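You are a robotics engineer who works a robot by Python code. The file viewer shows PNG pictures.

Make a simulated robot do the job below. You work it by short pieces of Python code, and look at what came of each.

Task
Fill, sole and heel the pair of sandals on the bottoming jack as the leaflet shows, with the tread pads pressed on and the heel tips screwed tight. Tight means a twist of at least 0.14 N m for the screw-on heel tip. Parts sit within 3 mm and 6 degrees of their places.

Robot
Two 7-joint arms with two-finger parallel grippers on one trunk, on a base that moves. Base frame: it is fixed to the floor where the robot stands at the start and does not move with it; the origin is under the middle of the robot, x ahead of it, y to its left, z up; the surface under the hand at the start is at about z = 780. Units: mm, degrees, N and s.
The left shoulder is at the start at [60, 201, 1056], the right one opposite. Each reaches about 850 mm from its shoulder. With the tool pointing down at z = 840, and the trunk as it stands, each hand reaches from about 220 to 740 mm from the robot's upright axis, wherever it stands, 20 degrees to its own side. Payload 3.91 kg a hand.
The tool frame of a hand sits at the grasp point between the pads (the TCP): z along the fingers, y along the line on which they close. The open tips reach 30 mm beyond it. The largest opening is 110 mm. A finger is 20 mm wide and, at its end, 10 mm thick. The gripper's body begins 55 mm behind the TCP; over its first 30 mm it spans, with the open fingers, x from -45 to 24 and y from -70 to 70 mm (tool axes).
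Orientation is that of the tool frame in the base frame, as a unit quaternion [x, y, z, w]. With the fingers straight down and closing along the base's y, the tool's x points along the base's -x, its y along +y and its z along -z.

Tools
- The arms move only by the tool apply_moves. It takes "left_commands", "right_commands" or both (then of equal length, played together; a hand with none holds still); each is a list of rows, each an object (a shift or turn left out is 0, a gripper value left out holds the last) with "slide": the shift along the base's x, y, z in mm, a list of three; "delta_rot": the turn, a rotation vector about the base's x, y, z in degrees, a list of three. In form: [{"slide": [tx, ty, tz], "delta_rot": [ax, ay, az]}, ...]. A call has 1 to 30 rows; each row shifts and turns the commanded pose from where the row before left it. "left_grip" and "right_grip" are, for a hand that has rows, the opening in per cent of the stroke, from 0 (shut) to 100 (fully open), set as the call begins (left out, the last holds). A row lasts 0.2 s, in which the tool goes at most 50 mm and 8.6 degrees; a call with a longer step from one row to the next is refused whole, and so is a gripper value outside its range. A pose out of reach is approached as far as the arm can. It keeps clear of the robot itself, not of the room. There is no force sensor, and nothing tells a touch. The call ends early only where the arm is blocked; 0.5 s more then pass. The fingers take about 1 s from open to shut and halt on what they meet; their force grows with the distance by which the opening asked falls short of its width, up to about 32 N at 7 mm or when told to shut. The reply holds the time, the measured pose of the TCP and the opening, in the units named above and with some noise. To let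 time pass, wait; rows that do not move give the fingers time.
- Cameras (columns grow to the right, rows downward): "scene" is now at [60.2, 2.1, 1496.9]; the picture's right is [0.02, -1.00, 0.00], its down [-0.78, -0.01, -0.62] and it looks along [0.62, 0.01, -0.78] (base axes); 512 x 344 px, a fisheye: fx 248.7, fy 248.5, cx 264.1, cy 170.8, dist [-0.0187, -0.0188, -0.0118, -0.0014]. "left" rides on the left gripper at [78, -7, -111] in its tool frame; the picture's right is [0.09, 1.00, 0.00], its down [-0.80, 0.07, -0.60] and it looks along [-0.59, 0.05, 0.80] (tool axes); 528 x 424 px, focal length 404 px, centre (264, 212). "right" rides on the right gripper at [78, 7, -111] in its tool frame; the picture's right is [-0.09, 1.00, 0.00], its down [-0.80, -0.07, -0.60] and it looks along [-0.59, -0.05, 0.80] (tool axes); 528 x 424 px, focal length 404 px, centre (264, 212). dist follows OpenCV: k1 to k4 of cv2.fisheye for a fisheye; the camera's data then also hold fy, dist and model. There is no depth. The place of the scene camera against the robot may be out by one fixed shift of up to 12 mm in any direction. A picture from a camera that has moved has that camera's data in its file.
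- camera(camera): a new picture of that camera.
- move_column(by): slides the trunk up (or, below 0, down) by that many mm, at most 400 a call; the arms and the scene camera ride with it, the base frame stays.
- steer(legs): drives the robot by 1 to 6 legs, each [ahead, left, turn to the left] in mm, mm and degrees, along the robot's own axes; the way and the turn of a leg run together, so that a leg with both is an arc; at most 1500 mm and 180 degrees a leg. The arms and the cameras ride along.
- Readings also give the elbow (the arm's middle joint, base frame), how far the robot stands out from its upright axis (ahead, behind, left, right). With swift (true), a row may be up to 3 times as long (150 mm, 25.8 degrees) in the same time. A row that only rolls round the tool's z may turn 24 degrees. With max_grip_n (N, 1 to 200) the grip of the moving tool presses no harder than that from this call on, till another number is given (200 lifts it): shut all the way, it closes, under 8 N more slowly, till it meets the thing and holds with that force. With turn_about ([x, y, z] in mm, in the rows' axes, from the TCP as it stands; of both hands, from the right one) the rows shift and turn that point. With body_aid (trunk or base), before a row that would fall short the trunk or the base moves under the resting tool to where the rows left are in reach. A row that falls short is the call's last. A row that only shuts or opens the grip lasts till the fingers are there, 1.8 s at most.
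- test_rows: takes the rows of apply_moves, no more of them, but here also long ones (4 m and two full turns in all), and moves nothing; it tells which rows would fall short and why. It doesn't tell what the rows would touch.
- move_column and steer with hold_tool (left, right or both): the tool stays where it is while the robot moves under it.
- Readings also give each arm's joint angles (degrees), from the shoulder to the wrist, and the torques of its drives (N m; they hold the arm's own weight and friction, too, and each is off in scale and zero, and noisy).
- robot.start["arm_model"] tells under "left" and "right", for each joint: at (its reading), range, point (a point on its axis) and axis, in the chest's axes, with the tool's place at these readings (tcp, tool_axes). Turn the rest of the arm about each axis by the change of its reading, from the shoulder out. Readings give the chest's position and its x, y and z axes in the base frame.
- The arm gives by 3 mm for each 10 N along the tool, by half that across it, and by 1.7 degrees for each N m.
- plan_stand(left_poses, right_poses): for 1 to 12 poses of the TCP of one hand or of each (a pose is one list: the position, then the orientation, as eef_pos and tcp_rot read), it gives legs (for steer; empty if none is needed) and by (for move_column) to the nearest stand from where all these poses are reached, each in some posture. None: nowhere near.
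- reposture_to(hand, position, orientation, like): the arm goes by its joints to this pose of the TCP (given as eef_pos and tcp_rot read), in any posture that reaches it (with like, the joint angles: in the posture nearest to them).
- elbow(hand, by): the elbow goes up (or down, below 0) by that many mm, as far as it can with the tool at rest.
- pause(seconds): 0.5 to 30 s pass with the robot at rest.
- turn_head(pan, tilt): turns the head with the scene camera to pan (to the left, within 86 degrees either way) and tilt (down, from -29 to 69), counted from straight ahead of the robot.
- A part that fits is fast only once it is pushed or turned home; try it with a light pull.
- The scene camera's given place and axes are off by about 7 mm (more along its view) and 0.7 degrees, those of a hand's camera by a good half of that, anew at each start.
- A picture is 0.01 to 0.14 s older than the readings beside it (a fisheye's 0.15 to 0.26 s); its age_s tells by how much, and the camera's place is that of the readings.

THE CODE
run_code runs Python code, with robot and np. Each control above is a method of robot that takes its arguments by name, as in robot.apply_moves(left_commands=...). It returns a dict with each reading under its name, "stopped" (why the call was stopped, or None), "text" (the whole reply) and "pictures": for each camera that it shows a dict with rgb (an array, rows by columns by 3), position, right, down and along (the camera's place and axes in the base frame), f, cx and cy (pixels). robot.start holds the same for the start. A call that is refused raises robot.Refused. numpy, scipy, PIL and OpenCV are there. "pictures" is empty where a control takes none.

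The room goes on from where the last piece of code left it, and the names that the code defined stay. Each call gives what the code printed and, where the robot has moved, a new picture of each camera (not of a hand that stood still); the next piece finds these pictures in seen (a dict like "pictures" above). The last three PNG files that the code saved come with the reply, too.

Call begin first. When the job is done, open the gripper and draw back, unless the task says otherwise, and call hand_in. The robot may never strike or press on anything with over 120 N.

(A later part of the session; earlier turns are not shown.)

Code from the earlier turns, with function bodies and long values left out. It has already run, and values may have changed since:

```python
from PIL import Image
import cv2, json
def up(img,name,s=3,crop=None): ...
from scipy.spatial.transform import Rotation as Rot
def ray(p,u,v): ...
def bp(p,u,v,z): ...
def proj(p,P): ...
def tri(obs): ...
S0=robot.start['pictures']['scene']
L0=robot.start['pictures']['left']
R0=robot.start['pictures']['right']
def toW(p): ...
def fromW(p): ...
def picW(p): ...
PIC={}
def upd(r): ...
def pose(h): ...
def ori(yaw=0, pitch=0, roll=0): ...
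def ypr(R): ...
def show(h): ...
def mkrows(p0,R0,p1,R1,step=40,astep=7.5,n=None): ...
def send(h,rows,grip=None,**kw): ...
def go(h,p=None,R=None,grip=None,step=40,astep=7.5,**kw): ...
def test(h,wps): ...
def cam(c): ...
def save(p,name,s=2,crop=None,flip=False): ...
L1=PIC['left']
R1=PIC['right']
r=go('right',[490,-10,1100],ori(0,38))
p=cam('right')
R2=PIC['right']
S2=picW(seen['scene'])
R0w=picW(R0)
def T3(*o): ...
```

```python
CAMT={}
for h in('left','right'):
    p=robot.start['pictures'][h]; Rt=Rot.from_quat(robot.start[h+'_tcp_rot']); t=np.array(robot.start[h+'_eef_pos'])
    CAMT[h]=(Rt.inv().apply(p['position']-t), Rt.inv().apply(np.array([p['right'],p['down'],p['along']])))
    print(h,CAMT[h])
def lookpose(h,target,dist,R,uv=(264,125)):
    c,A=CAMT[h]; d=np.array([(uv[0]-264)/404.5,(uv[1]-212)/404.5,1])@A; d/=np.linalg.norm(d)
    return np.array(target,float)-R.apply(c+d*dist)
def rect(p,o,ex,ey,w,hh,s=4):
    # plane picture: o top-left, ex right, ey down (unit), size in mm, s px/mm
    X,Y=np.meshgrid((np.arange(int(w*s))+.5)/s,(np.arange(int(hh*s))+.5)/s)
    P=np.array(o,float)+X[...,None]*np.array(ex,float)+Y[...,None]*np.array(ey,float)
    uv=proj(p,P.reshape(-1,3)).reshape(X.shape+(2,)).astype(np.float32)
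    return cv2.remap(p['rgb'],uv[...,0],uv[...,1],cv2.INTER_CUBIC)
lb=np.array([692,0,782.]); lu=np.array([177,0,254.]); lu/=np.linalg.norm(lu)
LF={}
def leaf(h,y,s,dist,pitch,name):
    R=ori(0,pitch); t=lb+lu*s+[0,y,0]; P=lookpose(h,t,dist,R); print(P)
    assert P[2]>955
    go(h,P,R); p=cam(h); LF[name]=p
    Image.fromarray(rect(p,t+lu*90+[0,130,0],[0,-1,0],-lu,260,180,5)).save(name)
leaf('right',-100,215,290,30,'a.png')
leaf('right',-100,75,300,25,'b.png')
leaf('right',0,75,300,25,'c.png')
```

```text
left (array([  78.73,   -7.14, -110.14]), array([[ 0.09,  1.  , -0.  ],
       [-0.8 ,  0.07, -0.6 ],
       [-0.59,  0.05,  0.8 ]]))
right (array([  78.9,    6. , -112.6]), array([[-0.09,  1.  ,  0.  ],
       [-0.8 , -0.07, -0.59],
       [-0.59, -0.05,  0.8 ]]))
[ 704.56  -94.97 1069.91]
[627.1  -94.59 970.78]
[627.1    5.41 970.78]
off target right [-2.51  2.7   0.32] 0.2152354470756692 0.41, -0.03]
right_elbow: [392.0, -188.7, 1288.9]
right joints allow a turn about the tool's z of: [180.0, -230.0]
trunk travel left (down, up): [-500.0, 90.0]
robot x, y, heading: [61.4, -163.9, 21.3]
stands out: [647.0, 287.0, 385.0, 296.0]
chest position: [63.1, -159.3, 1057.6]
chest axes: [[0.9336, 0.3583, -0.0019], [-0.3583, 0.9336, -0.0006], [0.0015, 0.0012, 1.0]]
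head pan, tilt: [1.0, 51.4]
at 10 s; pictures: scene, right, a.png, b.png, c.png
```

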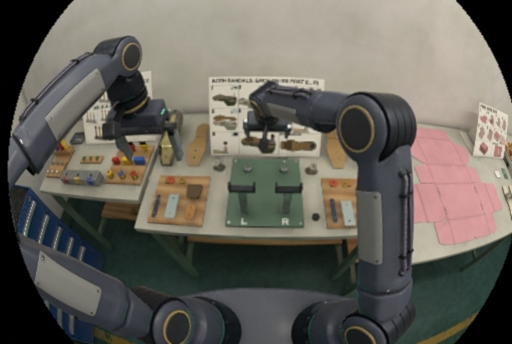

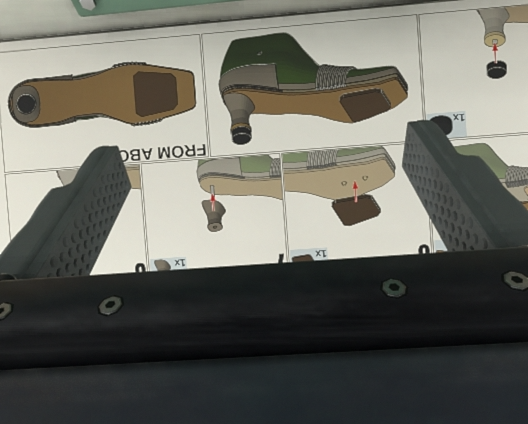

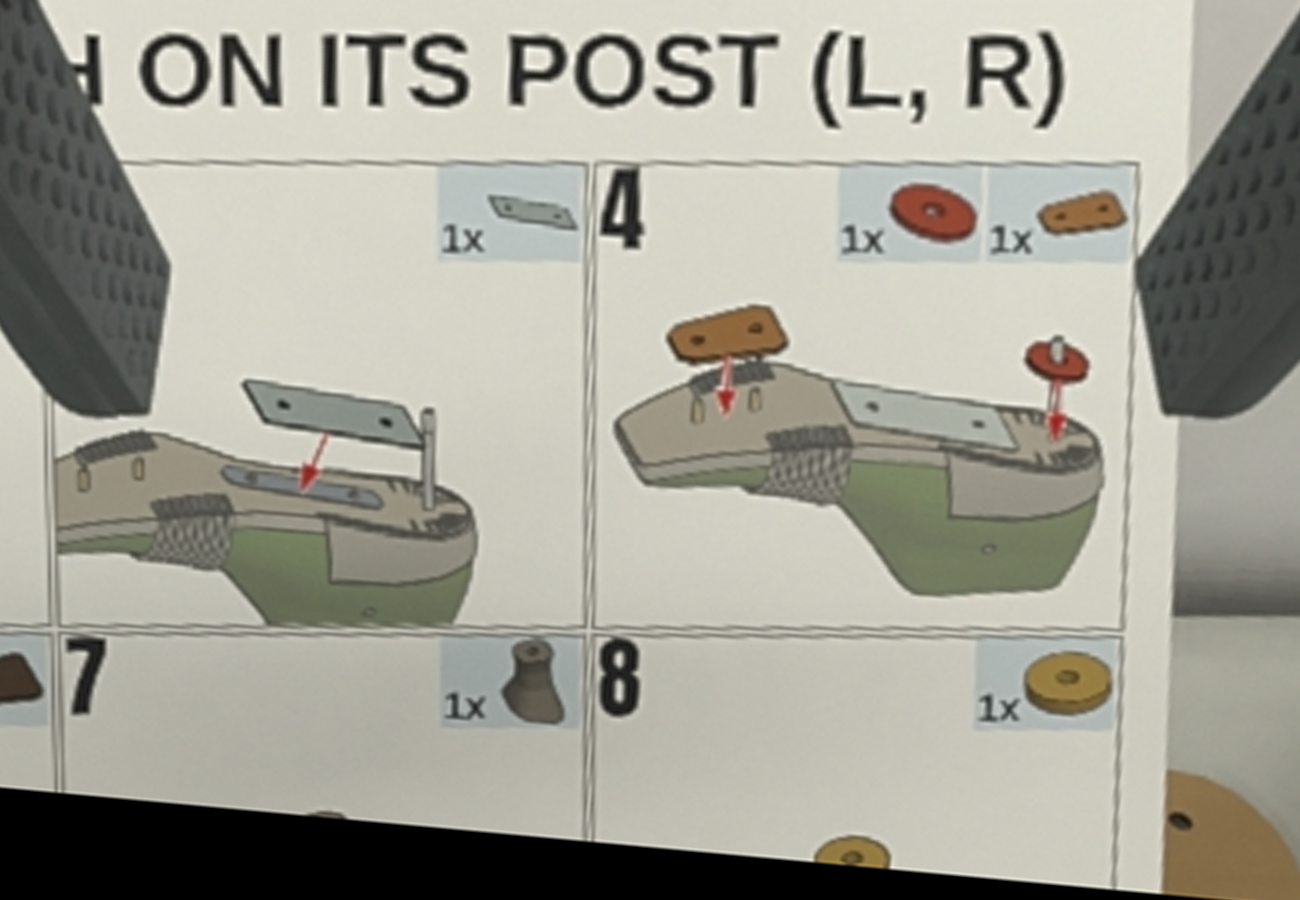

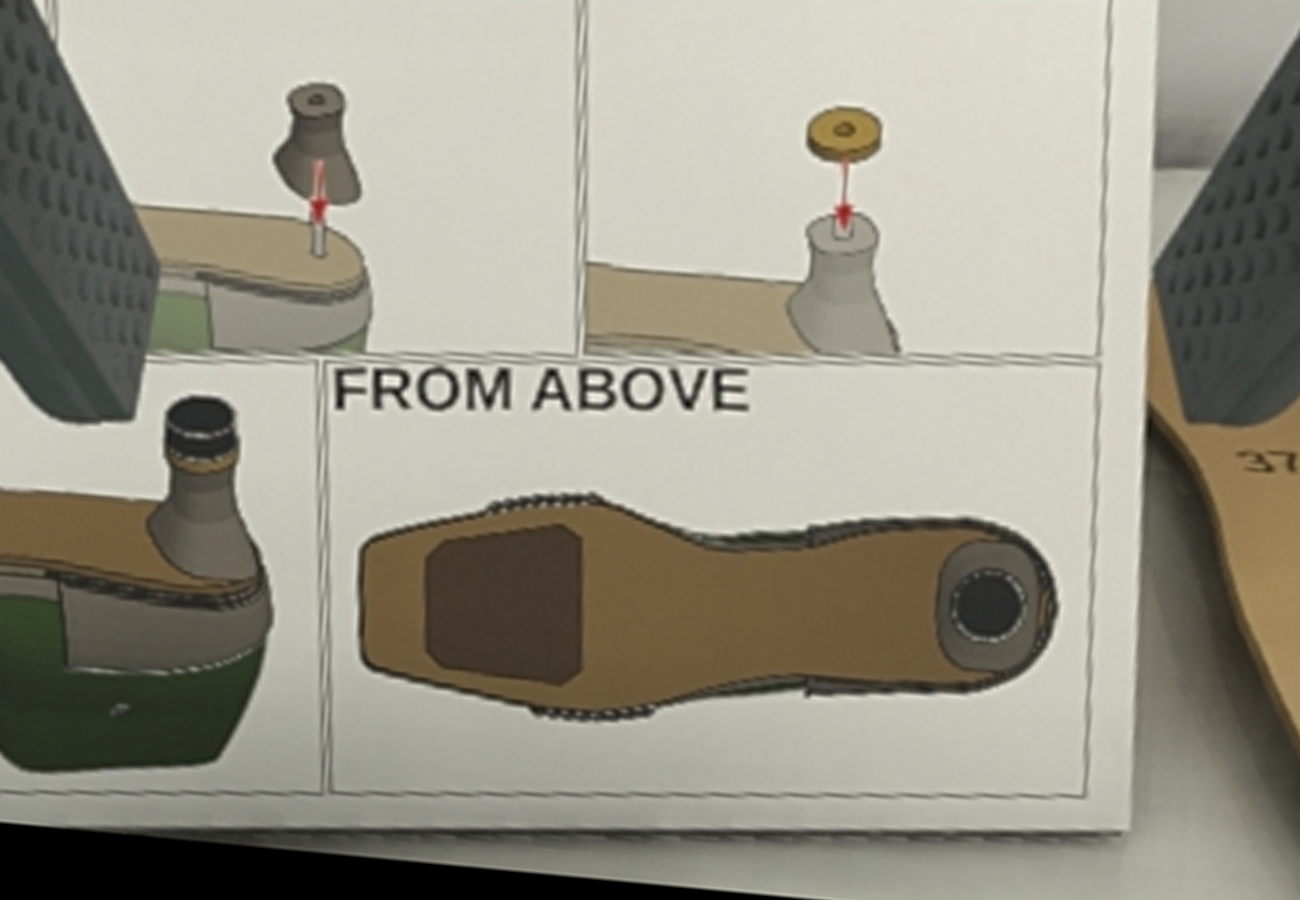

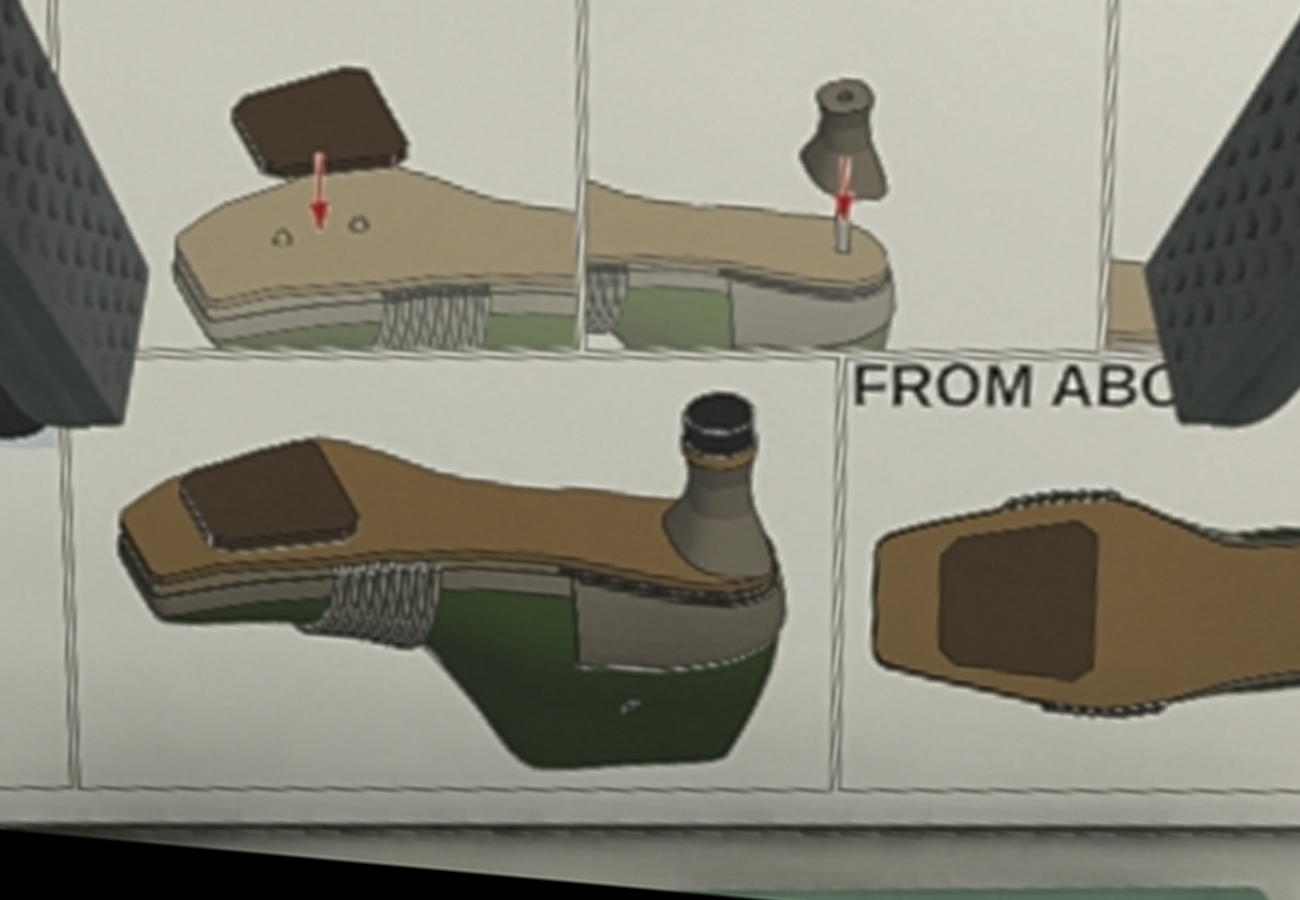

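```python
go('right',[560,-250,1100],ori(0,0))
leaf('left',105,225,290,30,'a.png')
leaf('left',105,150,290,30,'b.png')
leaf('left',130,75,300,25,'c.png')
```

```text
[ 708.32  101.62 1079.38]
[ 665.44  101.62 1017.85]
[625.23 126.26 972.18]
at 17 s; pictures: scene, right, left, a.png, b.png, c.png
```

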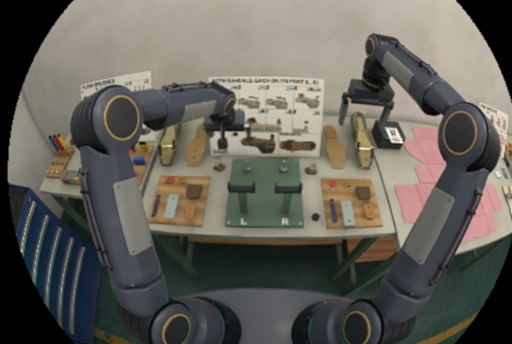

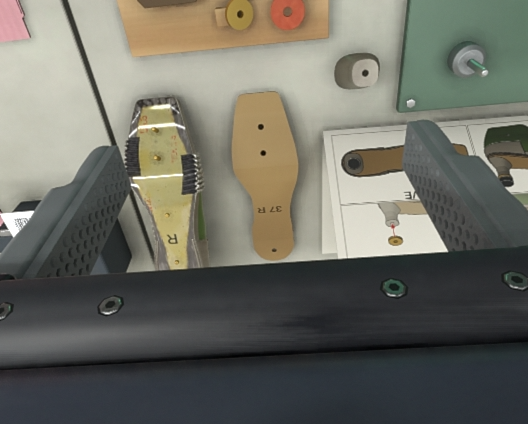

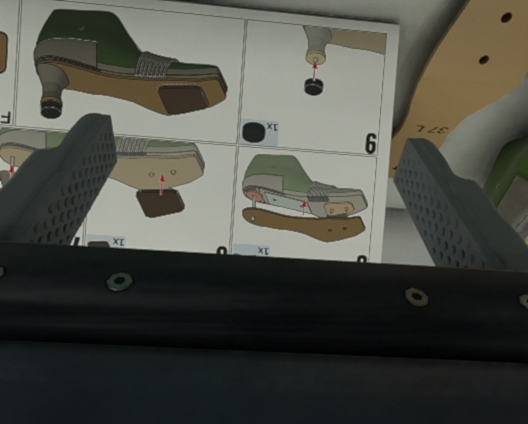

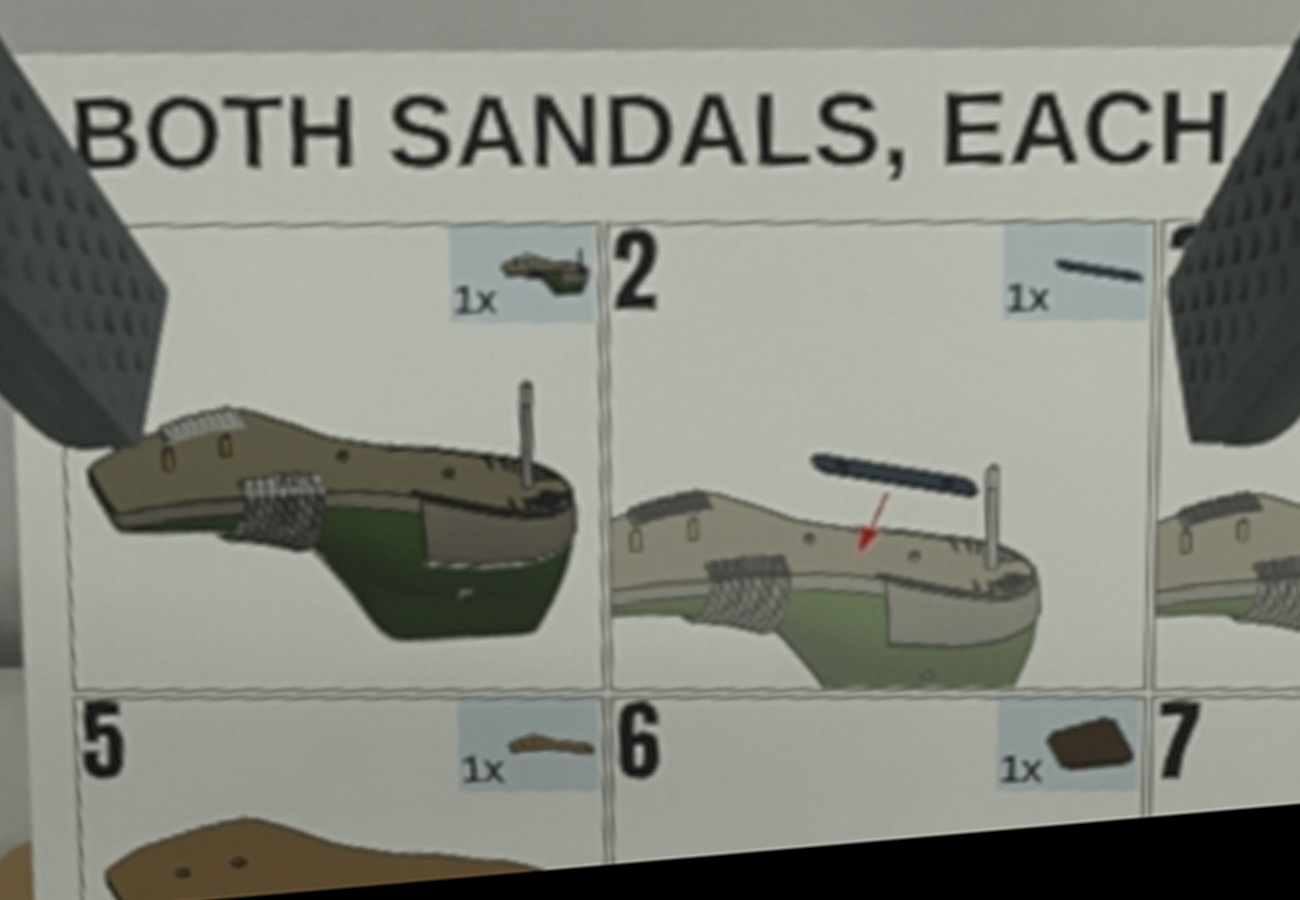

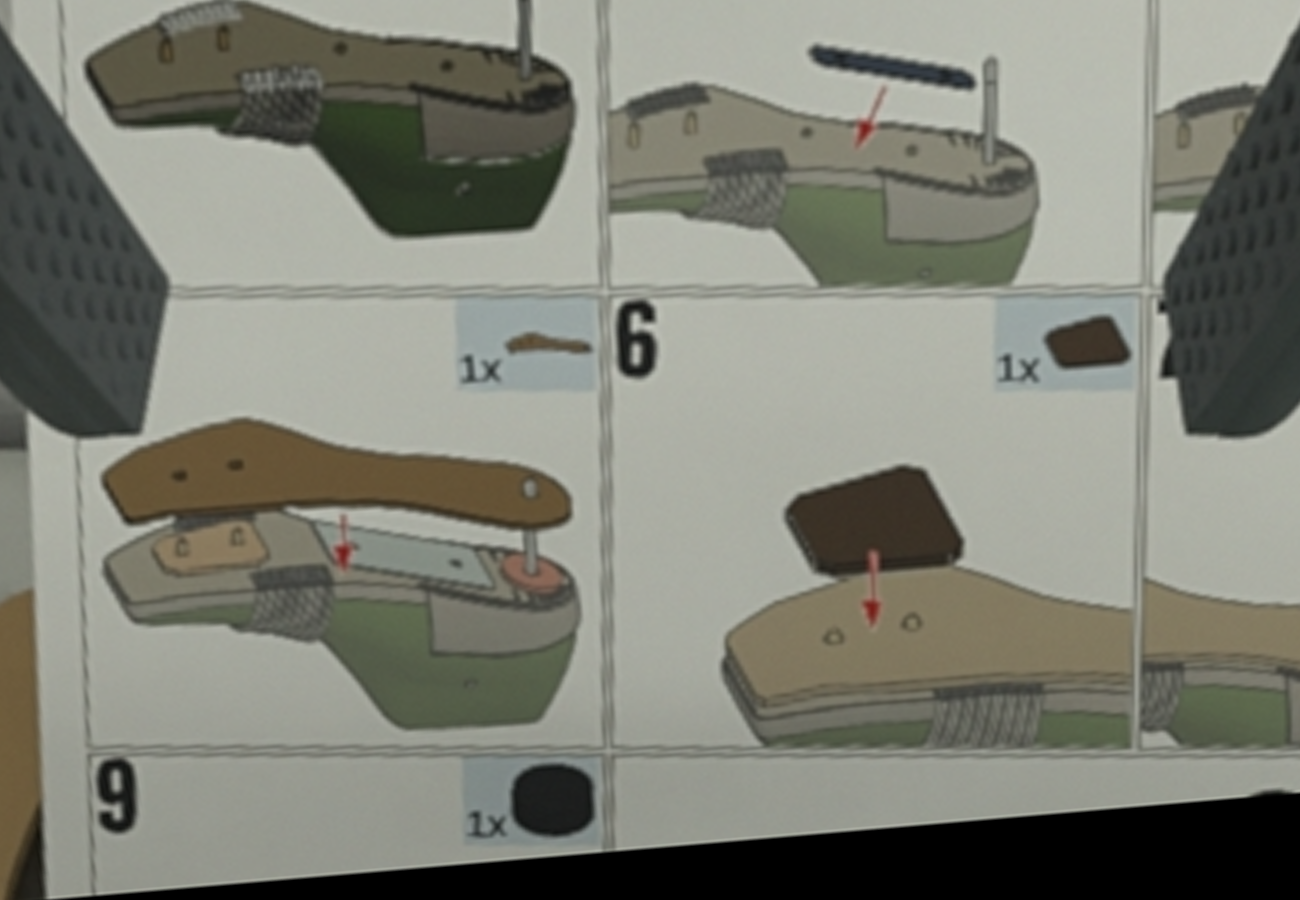

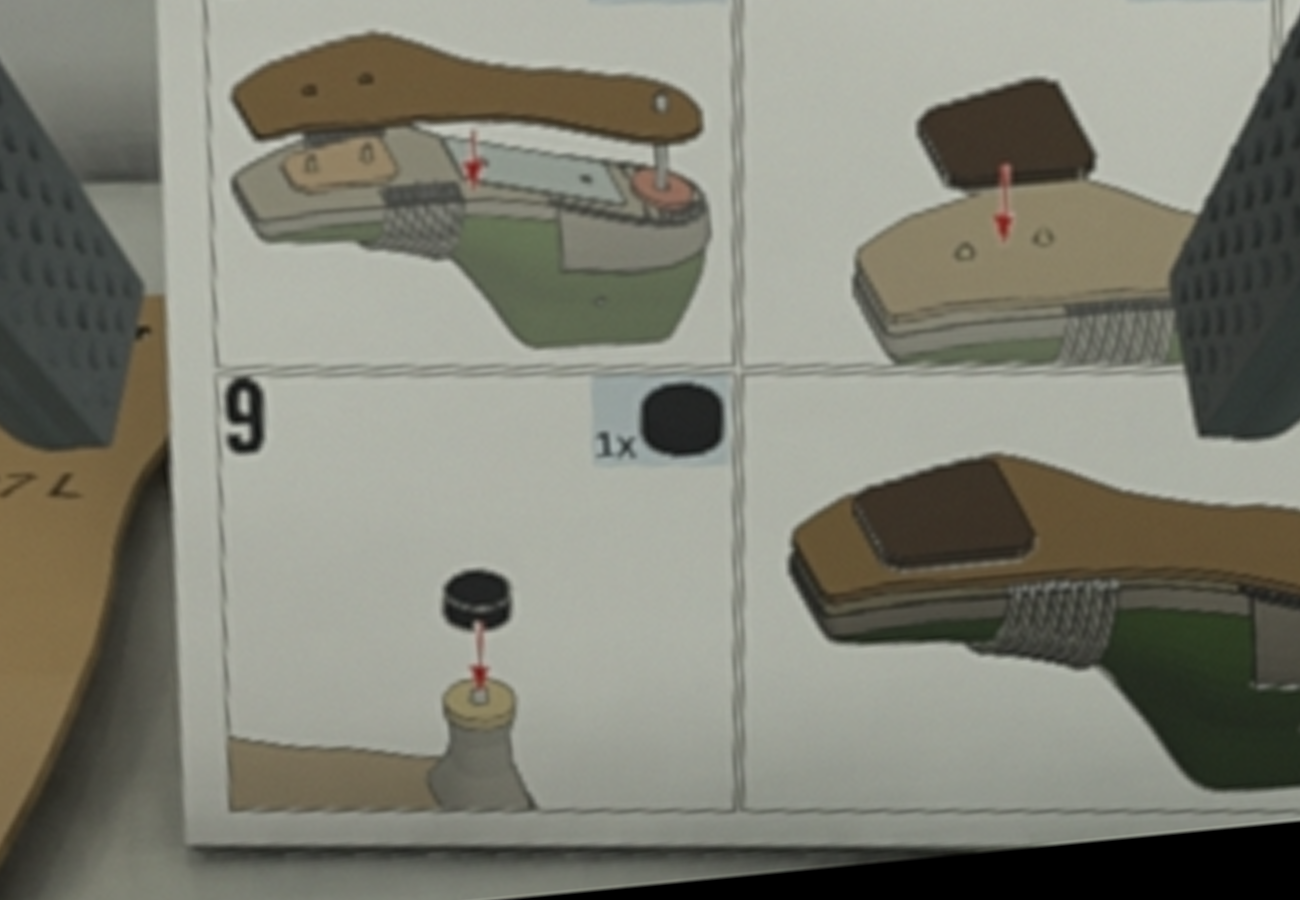

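```python
go('left',[620,200,1080],ori(0,10))
go('left',[600,330,1080],ori(0,10))
A=[]
for i in range(8):
    r=upd(robot.camera(camera='left')); p=PIC['left']; P,R=pose('left')
    A.append(np.r_[P,ypr(R),R.inv().apply(p['position']-P),p['position'],p['along']*100])
print(r['text']); print(np.array(A)); print(np.std(A,0))
save(p,'a.png',3,(0,0,528,270),flip=True)
save(cam('scene'),'b.png',3)
```

```text
taken
[[ 600.19  330.46 1078.9    -0.19    9.92    0.04   79.1    -8.32 -112.11  502.93  322.38 1175.7    72.31    5.05  -68.89]
 [ 600.19  330.46 1078.9    -0.19    9.92    0.04   79.1    -8.32 -112.11  502.93  322.38 1175.7    72.31    5.05  -68.89]
 [ 600.19  330.46 1078.9    -0.19    9.92    0.04   79.1    -8.32 -112.11  502.93  322.38 1175.7    72.31    5.05  -68.89]
 [ 600.19  330.46 1078.9    -0.19    9.92    0.04   79.1    -8.32 -112.11  502.93  322.38 1175.7    72.31    5.05  -68.89]
 [ 600.19  330.46 1078.9    -0.19    9.92    0.04   79.1    -8.32 -112.11  502.93  322.38 1175.7    72.31    5.05  -68.89]
 [ 600.19  330.46 1078.9    -0.19    9.92    0.04   79.1    -8.32 -112.11  502.93  322.38 1175.7    72.31    5.05  -68.89]
 [ 600.19  330.46 1078.9    -0.19    9.92    0.04   79.1    -8.32 -112.11  502.93  322.38 1175.7    72.31    5.05  -68.89]
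 [ 600.19  330.46 1078.9    -0.19    9.92    0.04   79.1    -8.32 -112.11  502.93  322.38 1175.7    72.31    5.05  -68.89]]
[0. 0. 0. 0. 0. 0. 0. 0. 0. 0. 0. 0. 0. 0. 0.]
at 20 s; pictures: scene, left, a.png, b.png
```

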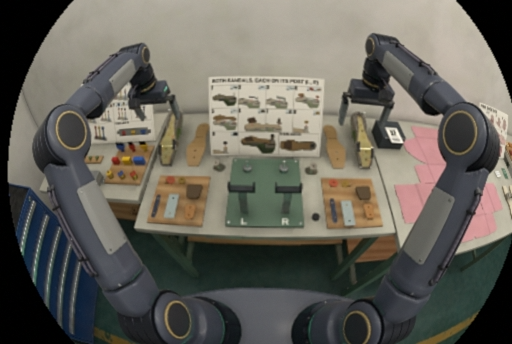

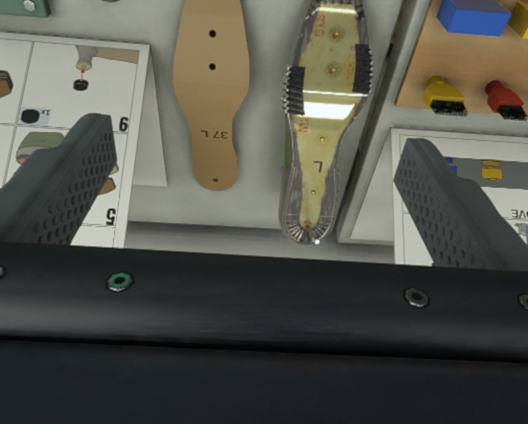

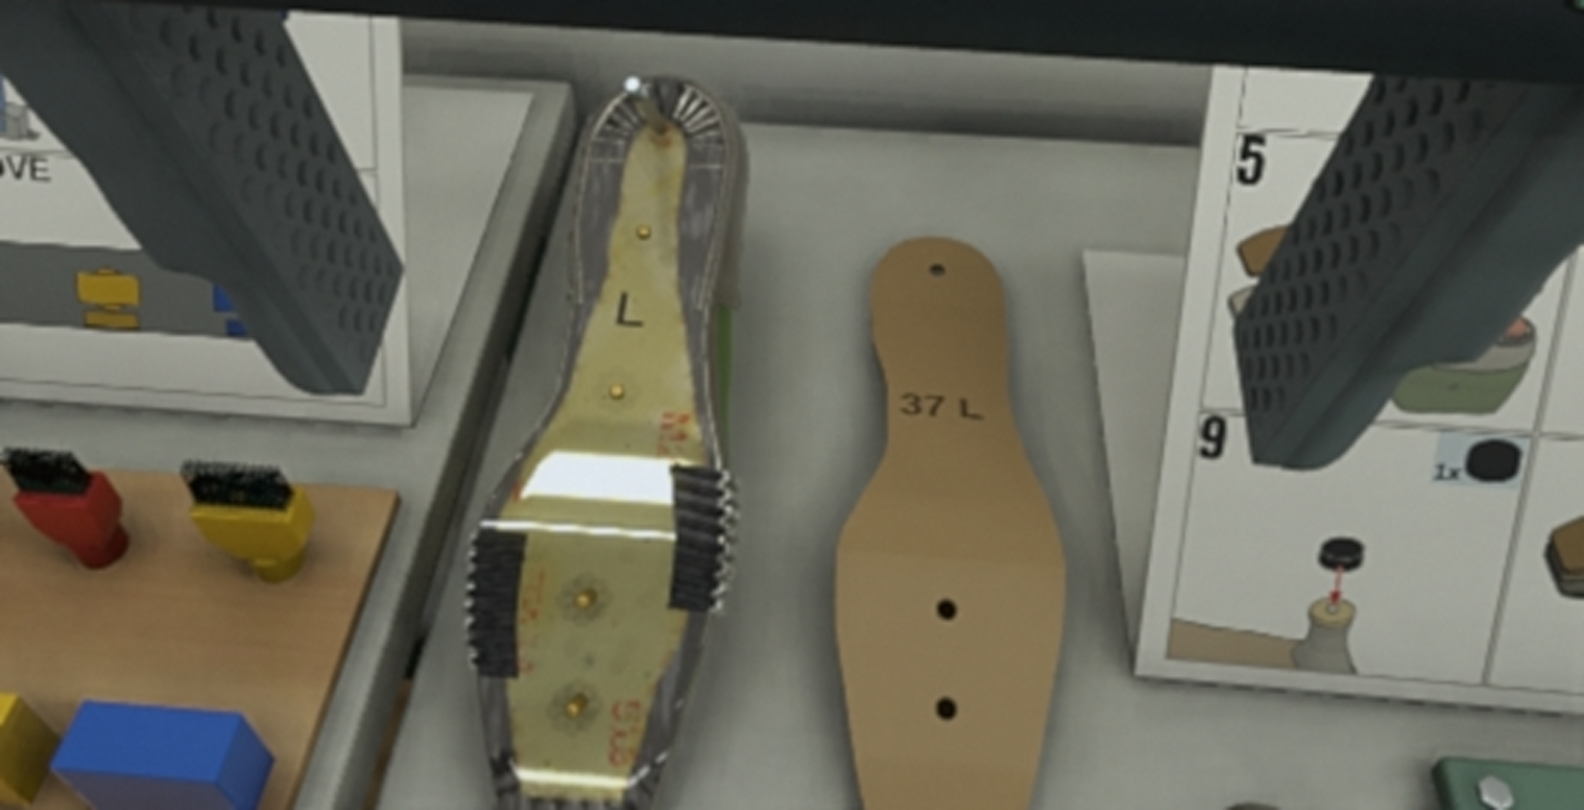

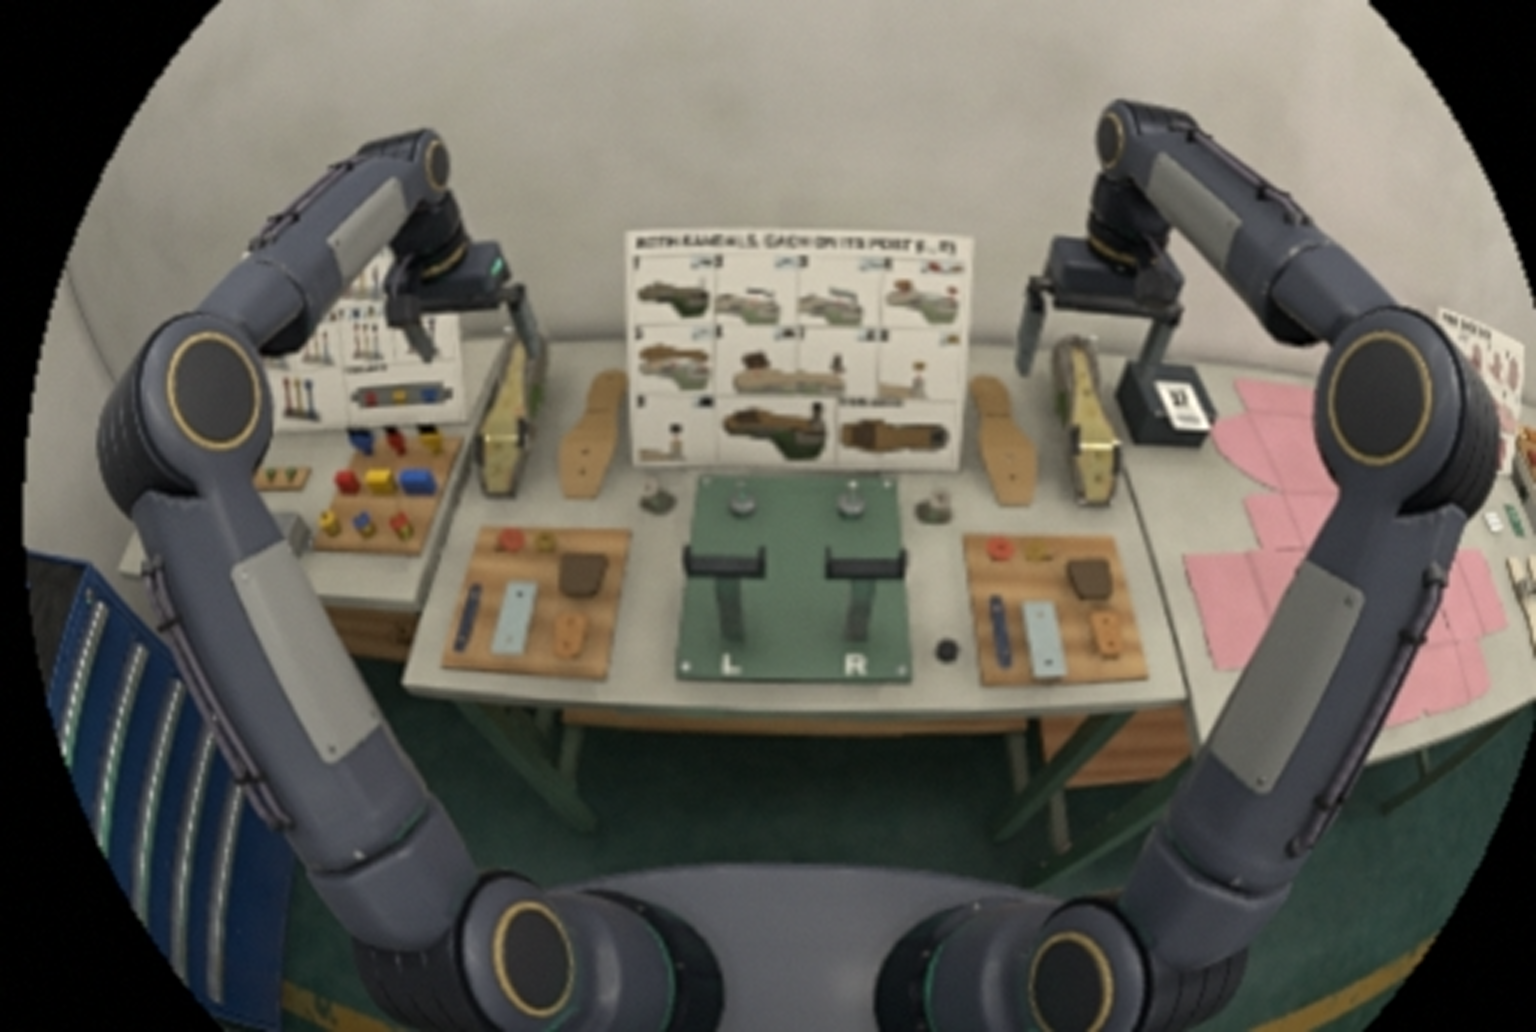

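```python
VIEWS=[]
def snap(h,name=None,s=3):
    p=cam(h); p['h']=h; p['i']=len(VIEWS); VIEWS.append(p)
    if name: save(p,name,s,(0,0,528,280),flip=True)
    return p
snap('left')
go('left',[560,480,1100],ori(-15,5)); snap('left','a.png')
go('right',[560,-480,1100],ori(15,5)); snap('right','b.png')
show('left');show('right')
```

```text
left pos [ 559.65  479.06 1100.3 ] ypr [-14.93   5.17   0.18] w 110.0 q [22.9, 37.6, 5.9, 40.6, -19.6, 90.6, -36.6]
right pos [ 559.16 -481.57 1098.3 ] ypr [14.93  5.15 -0.1 ] w 110.0 q [20.9, 37.6, 0.4, 40.6, -15.7, 90.1, -38.1]
at 24 s; pictures: scene, right, left, a.png, b.png
```

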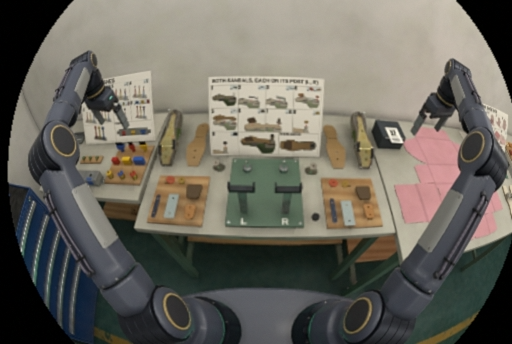

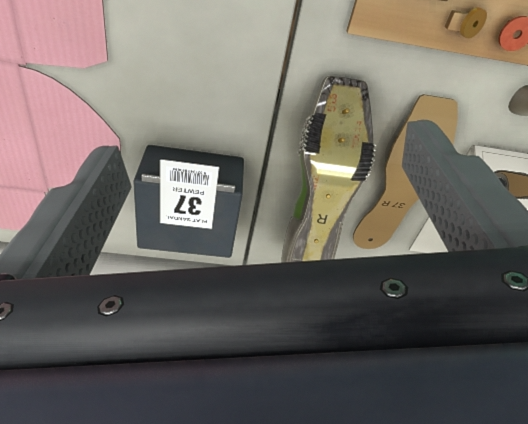

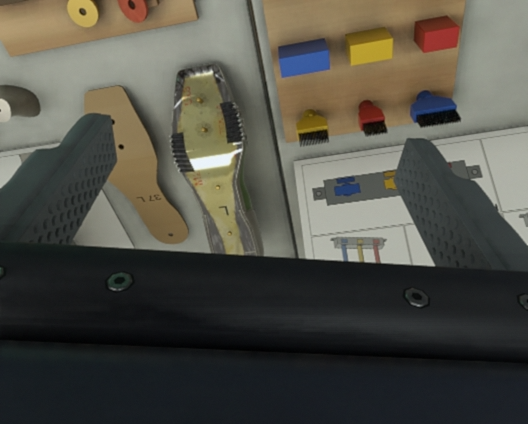

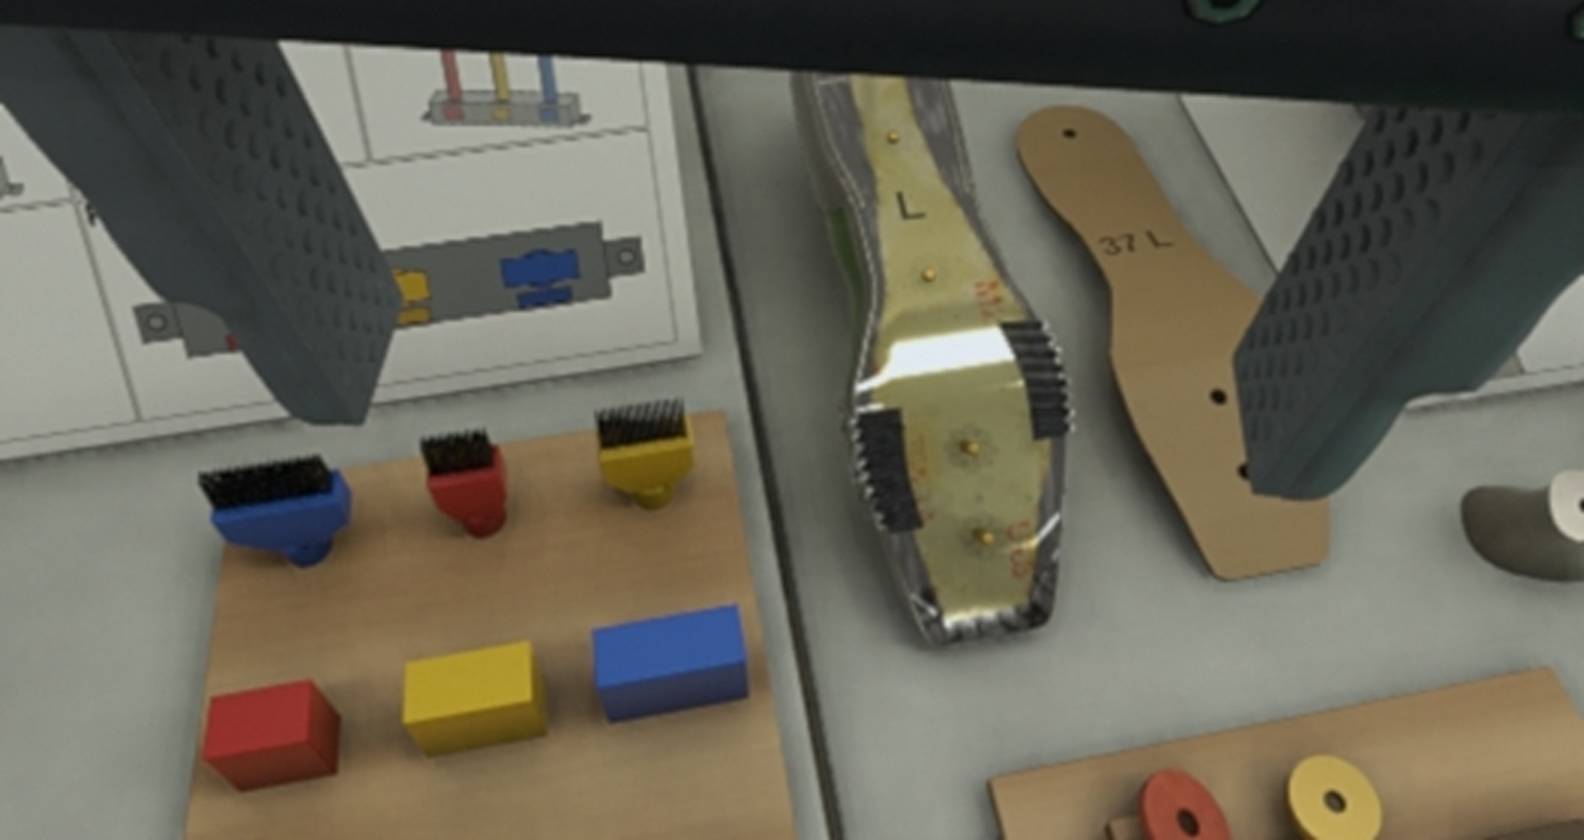

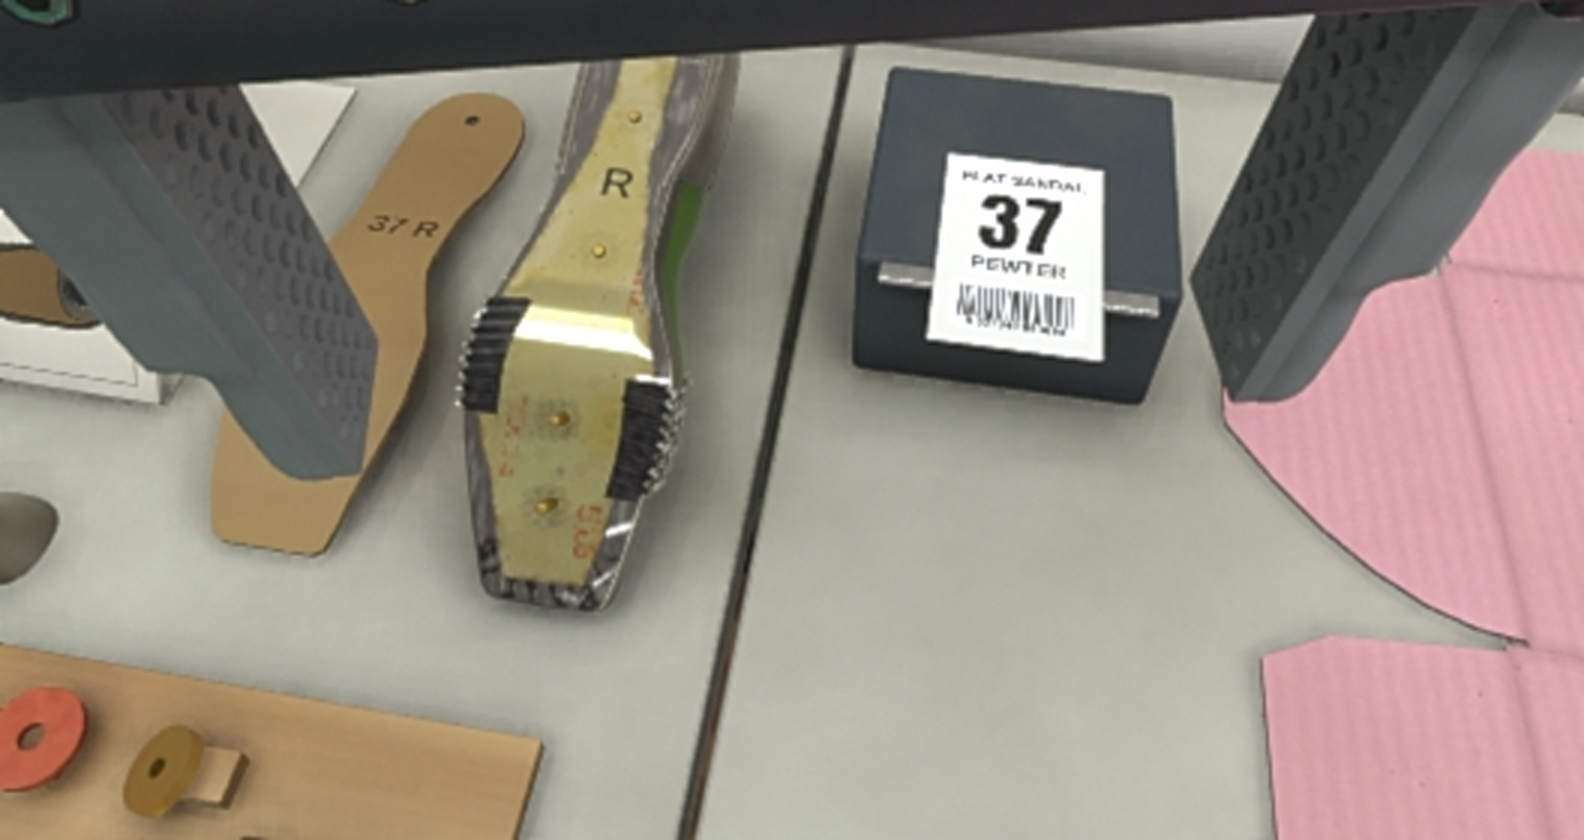

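```python
def uf(u,v,s=3,H=280): # flipped crop coords -> raw pixel
    return 527-((u+.5)/s-.5), H-1-((v+.5)/s-.5)
V0,V1,V2=VIEWS[:3]
for n,a,b in [('pin toe',(576,706),(984,537)),('pin2',(586,599),(969,447)),('sp1',(616,391),(928,274)),('sp2',(643,232),(892,136)),('sole h2',(946,609),(1218,396)),('sole h3',(937,269),(1069,133))]:
    print(n,tri([(V0,*uf(*a,H=270)),(V1,*uf(*b))]))
go('left',[480,330,1000],ori(0,30))
go('left',[500,330,900],ori(0,50)); snap('left','a.png')
go('right',[480,-320,1000],ori(0,30))
go('right',[500,-320,900],ori(0,50)); snap('right','b.png')
show('left');show('right')
```

```text
pin toe (array([648.64, 392.81, 813.58]), [0.1, 0.1])
pin2 (array([673.67, 393.2 , 831.01]), [0.3, 0.3])
sp1 (array([735.3 , 394.02, 850.97]), [0.2, 0.2])
sp2 (array([794.86, 394.52, 863.66]), [0.1, 0.1])
sole h2 (array([697.1 , 281.78, 797.85]), [0.1, 0.1])
sole h3 (array([864.9 , 282.  , 777.56]), [0.4, 0.4])
left pos [501.94 331.22 899.9 ] ypr [ 0.21 50.   -0.48] w 110.0 q [7.8, 30.2, -20.7, 122.7, -30.9, -28.8, 4.6]
right pos [ 501.55 -321.92  899.6 ] ypr [ 0.03 50.2  -0.05] w 110.0 q [1.3, 31.4, -26.1, 123.9, -29.2, -30.6, 6.1]
at 30 s; pictures: scene, right, left, a.png, b.png
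```

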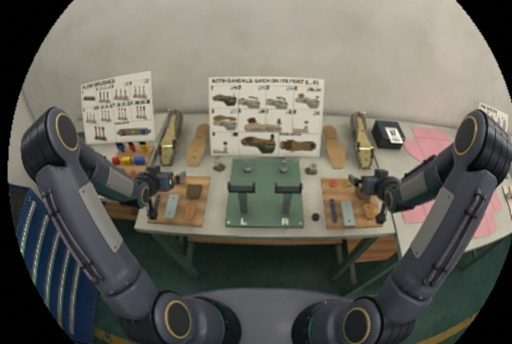

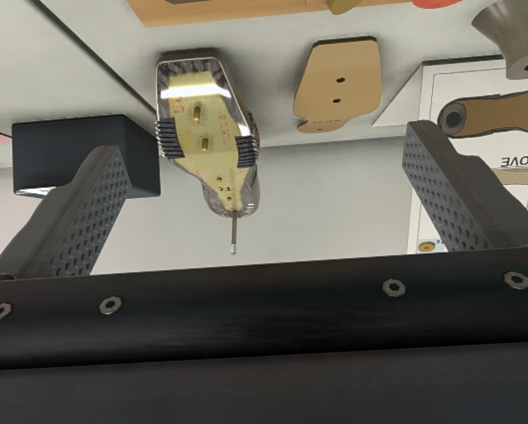

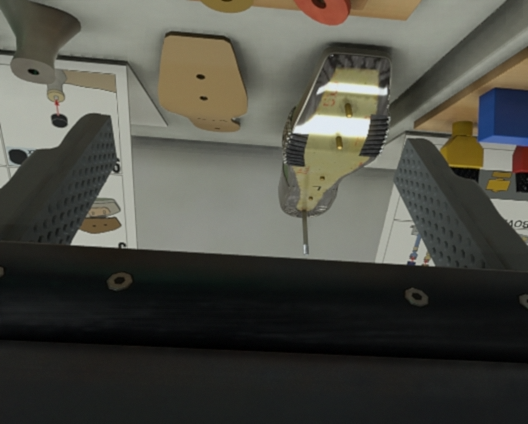

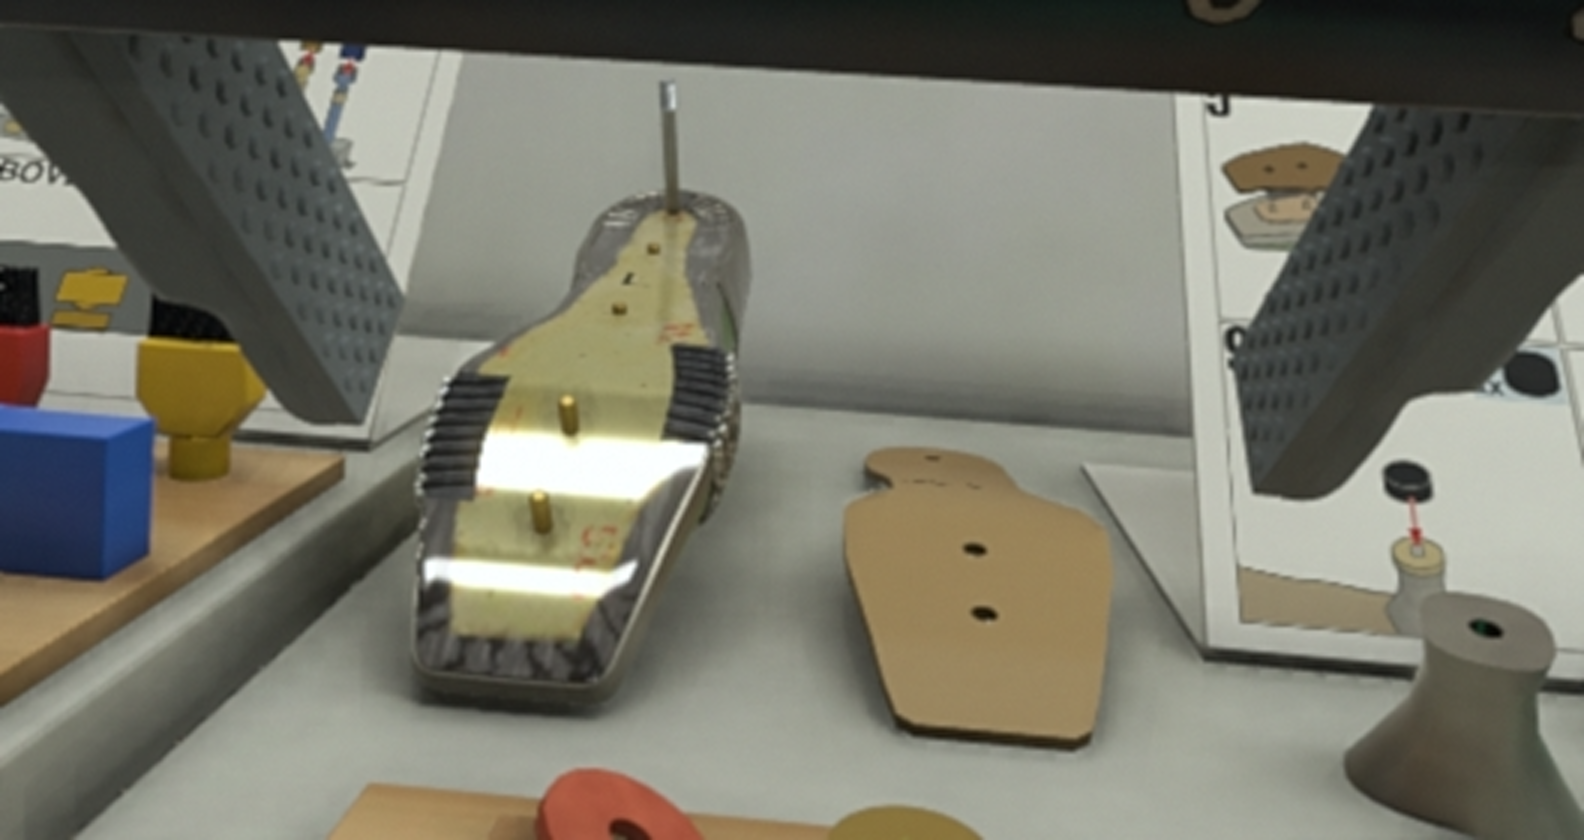

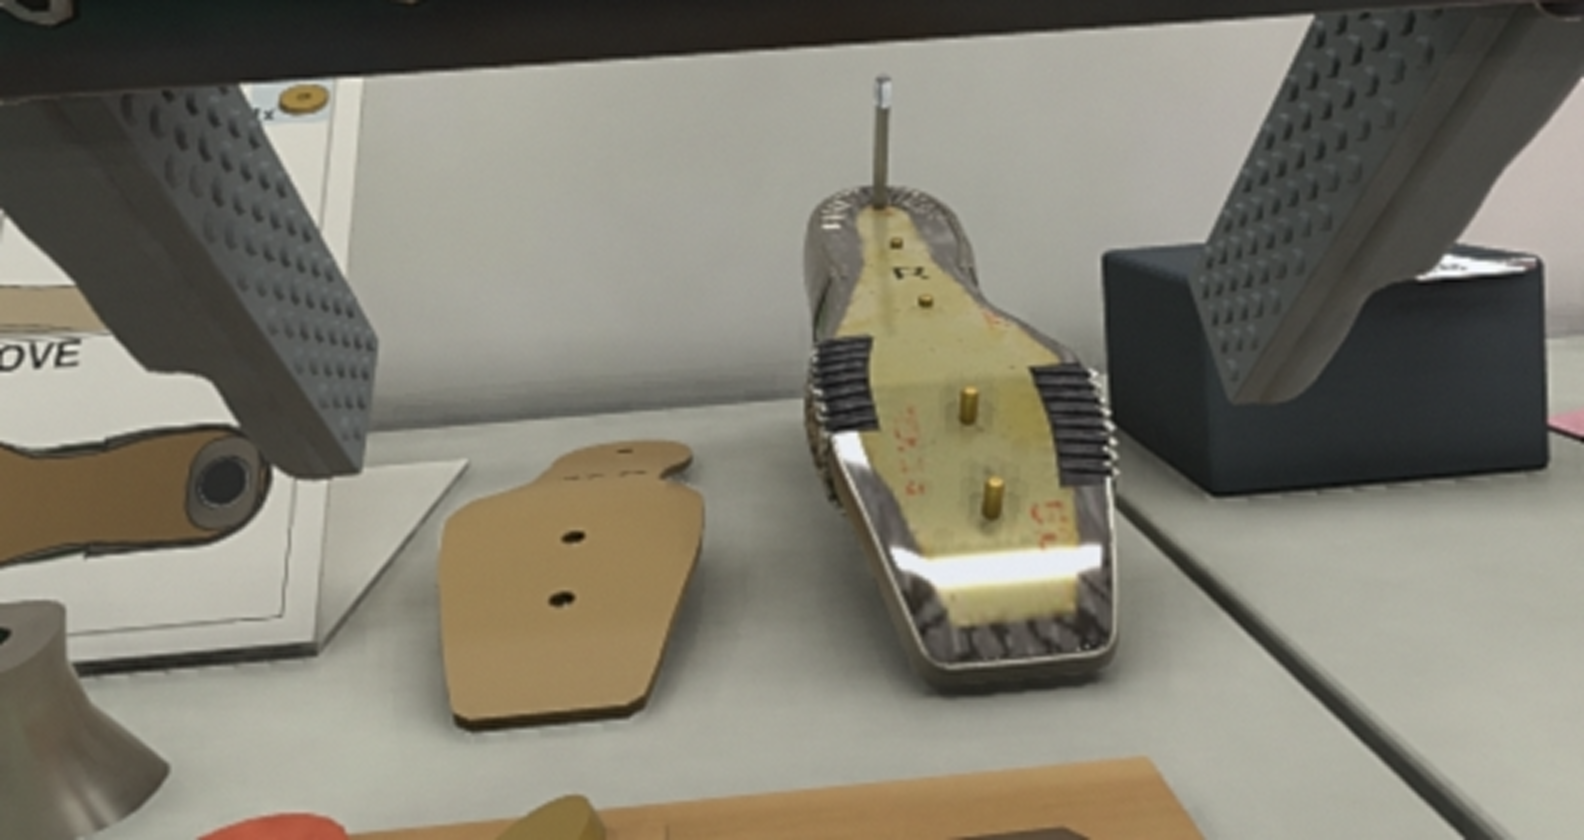

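```python
go('left',[400,300,880],ori(0,38)); snap('left','a.png')
go('right',[400,-290,880],ori(0,38)); snap('right','b.png')
show('left');show('right')
```

```text
off target right [-3.35 -0.76  0.3 ] 0.410727628445042 -0.7, -0.05]
right_elbow: [357.4, -359.6, 1346.2]
right joints allow a turn about the tool's z of: [320.0, -260.0]
trunk travel left (down, up): [-500.0, 90.0]
robot x, y, heading: [61.4, -163.9, 21.3]
stands out: [426.0, 287.0, 377.0, 360.0]
chest position: [63.2, -159.5, 1056.7]
chest axes: [[0.9336, 0.3584, -0.0014], [-0.3584, 0.9336, -0.0001], [0.0013, 0.0006, 1.0]]
head pan, tilt: [1.0, 51.4]
left pos [399.18 299.33 879.3 ] ypr [-0.   37.9   0.22] w 110.0 q [0.2, 24.4, -27.6, 138.1, -22.5, -24.7, -4.0]
right pos [ 396.65 -290.76  880.3 ] ypr [-0.27 38.29  0.37] w 110.0 q [-5.3, 25.7, -31.6, 139.1, -22.6, -26.5, -1.1]
at 32 s; pictures: scene, right, left, a.png, b.png
```

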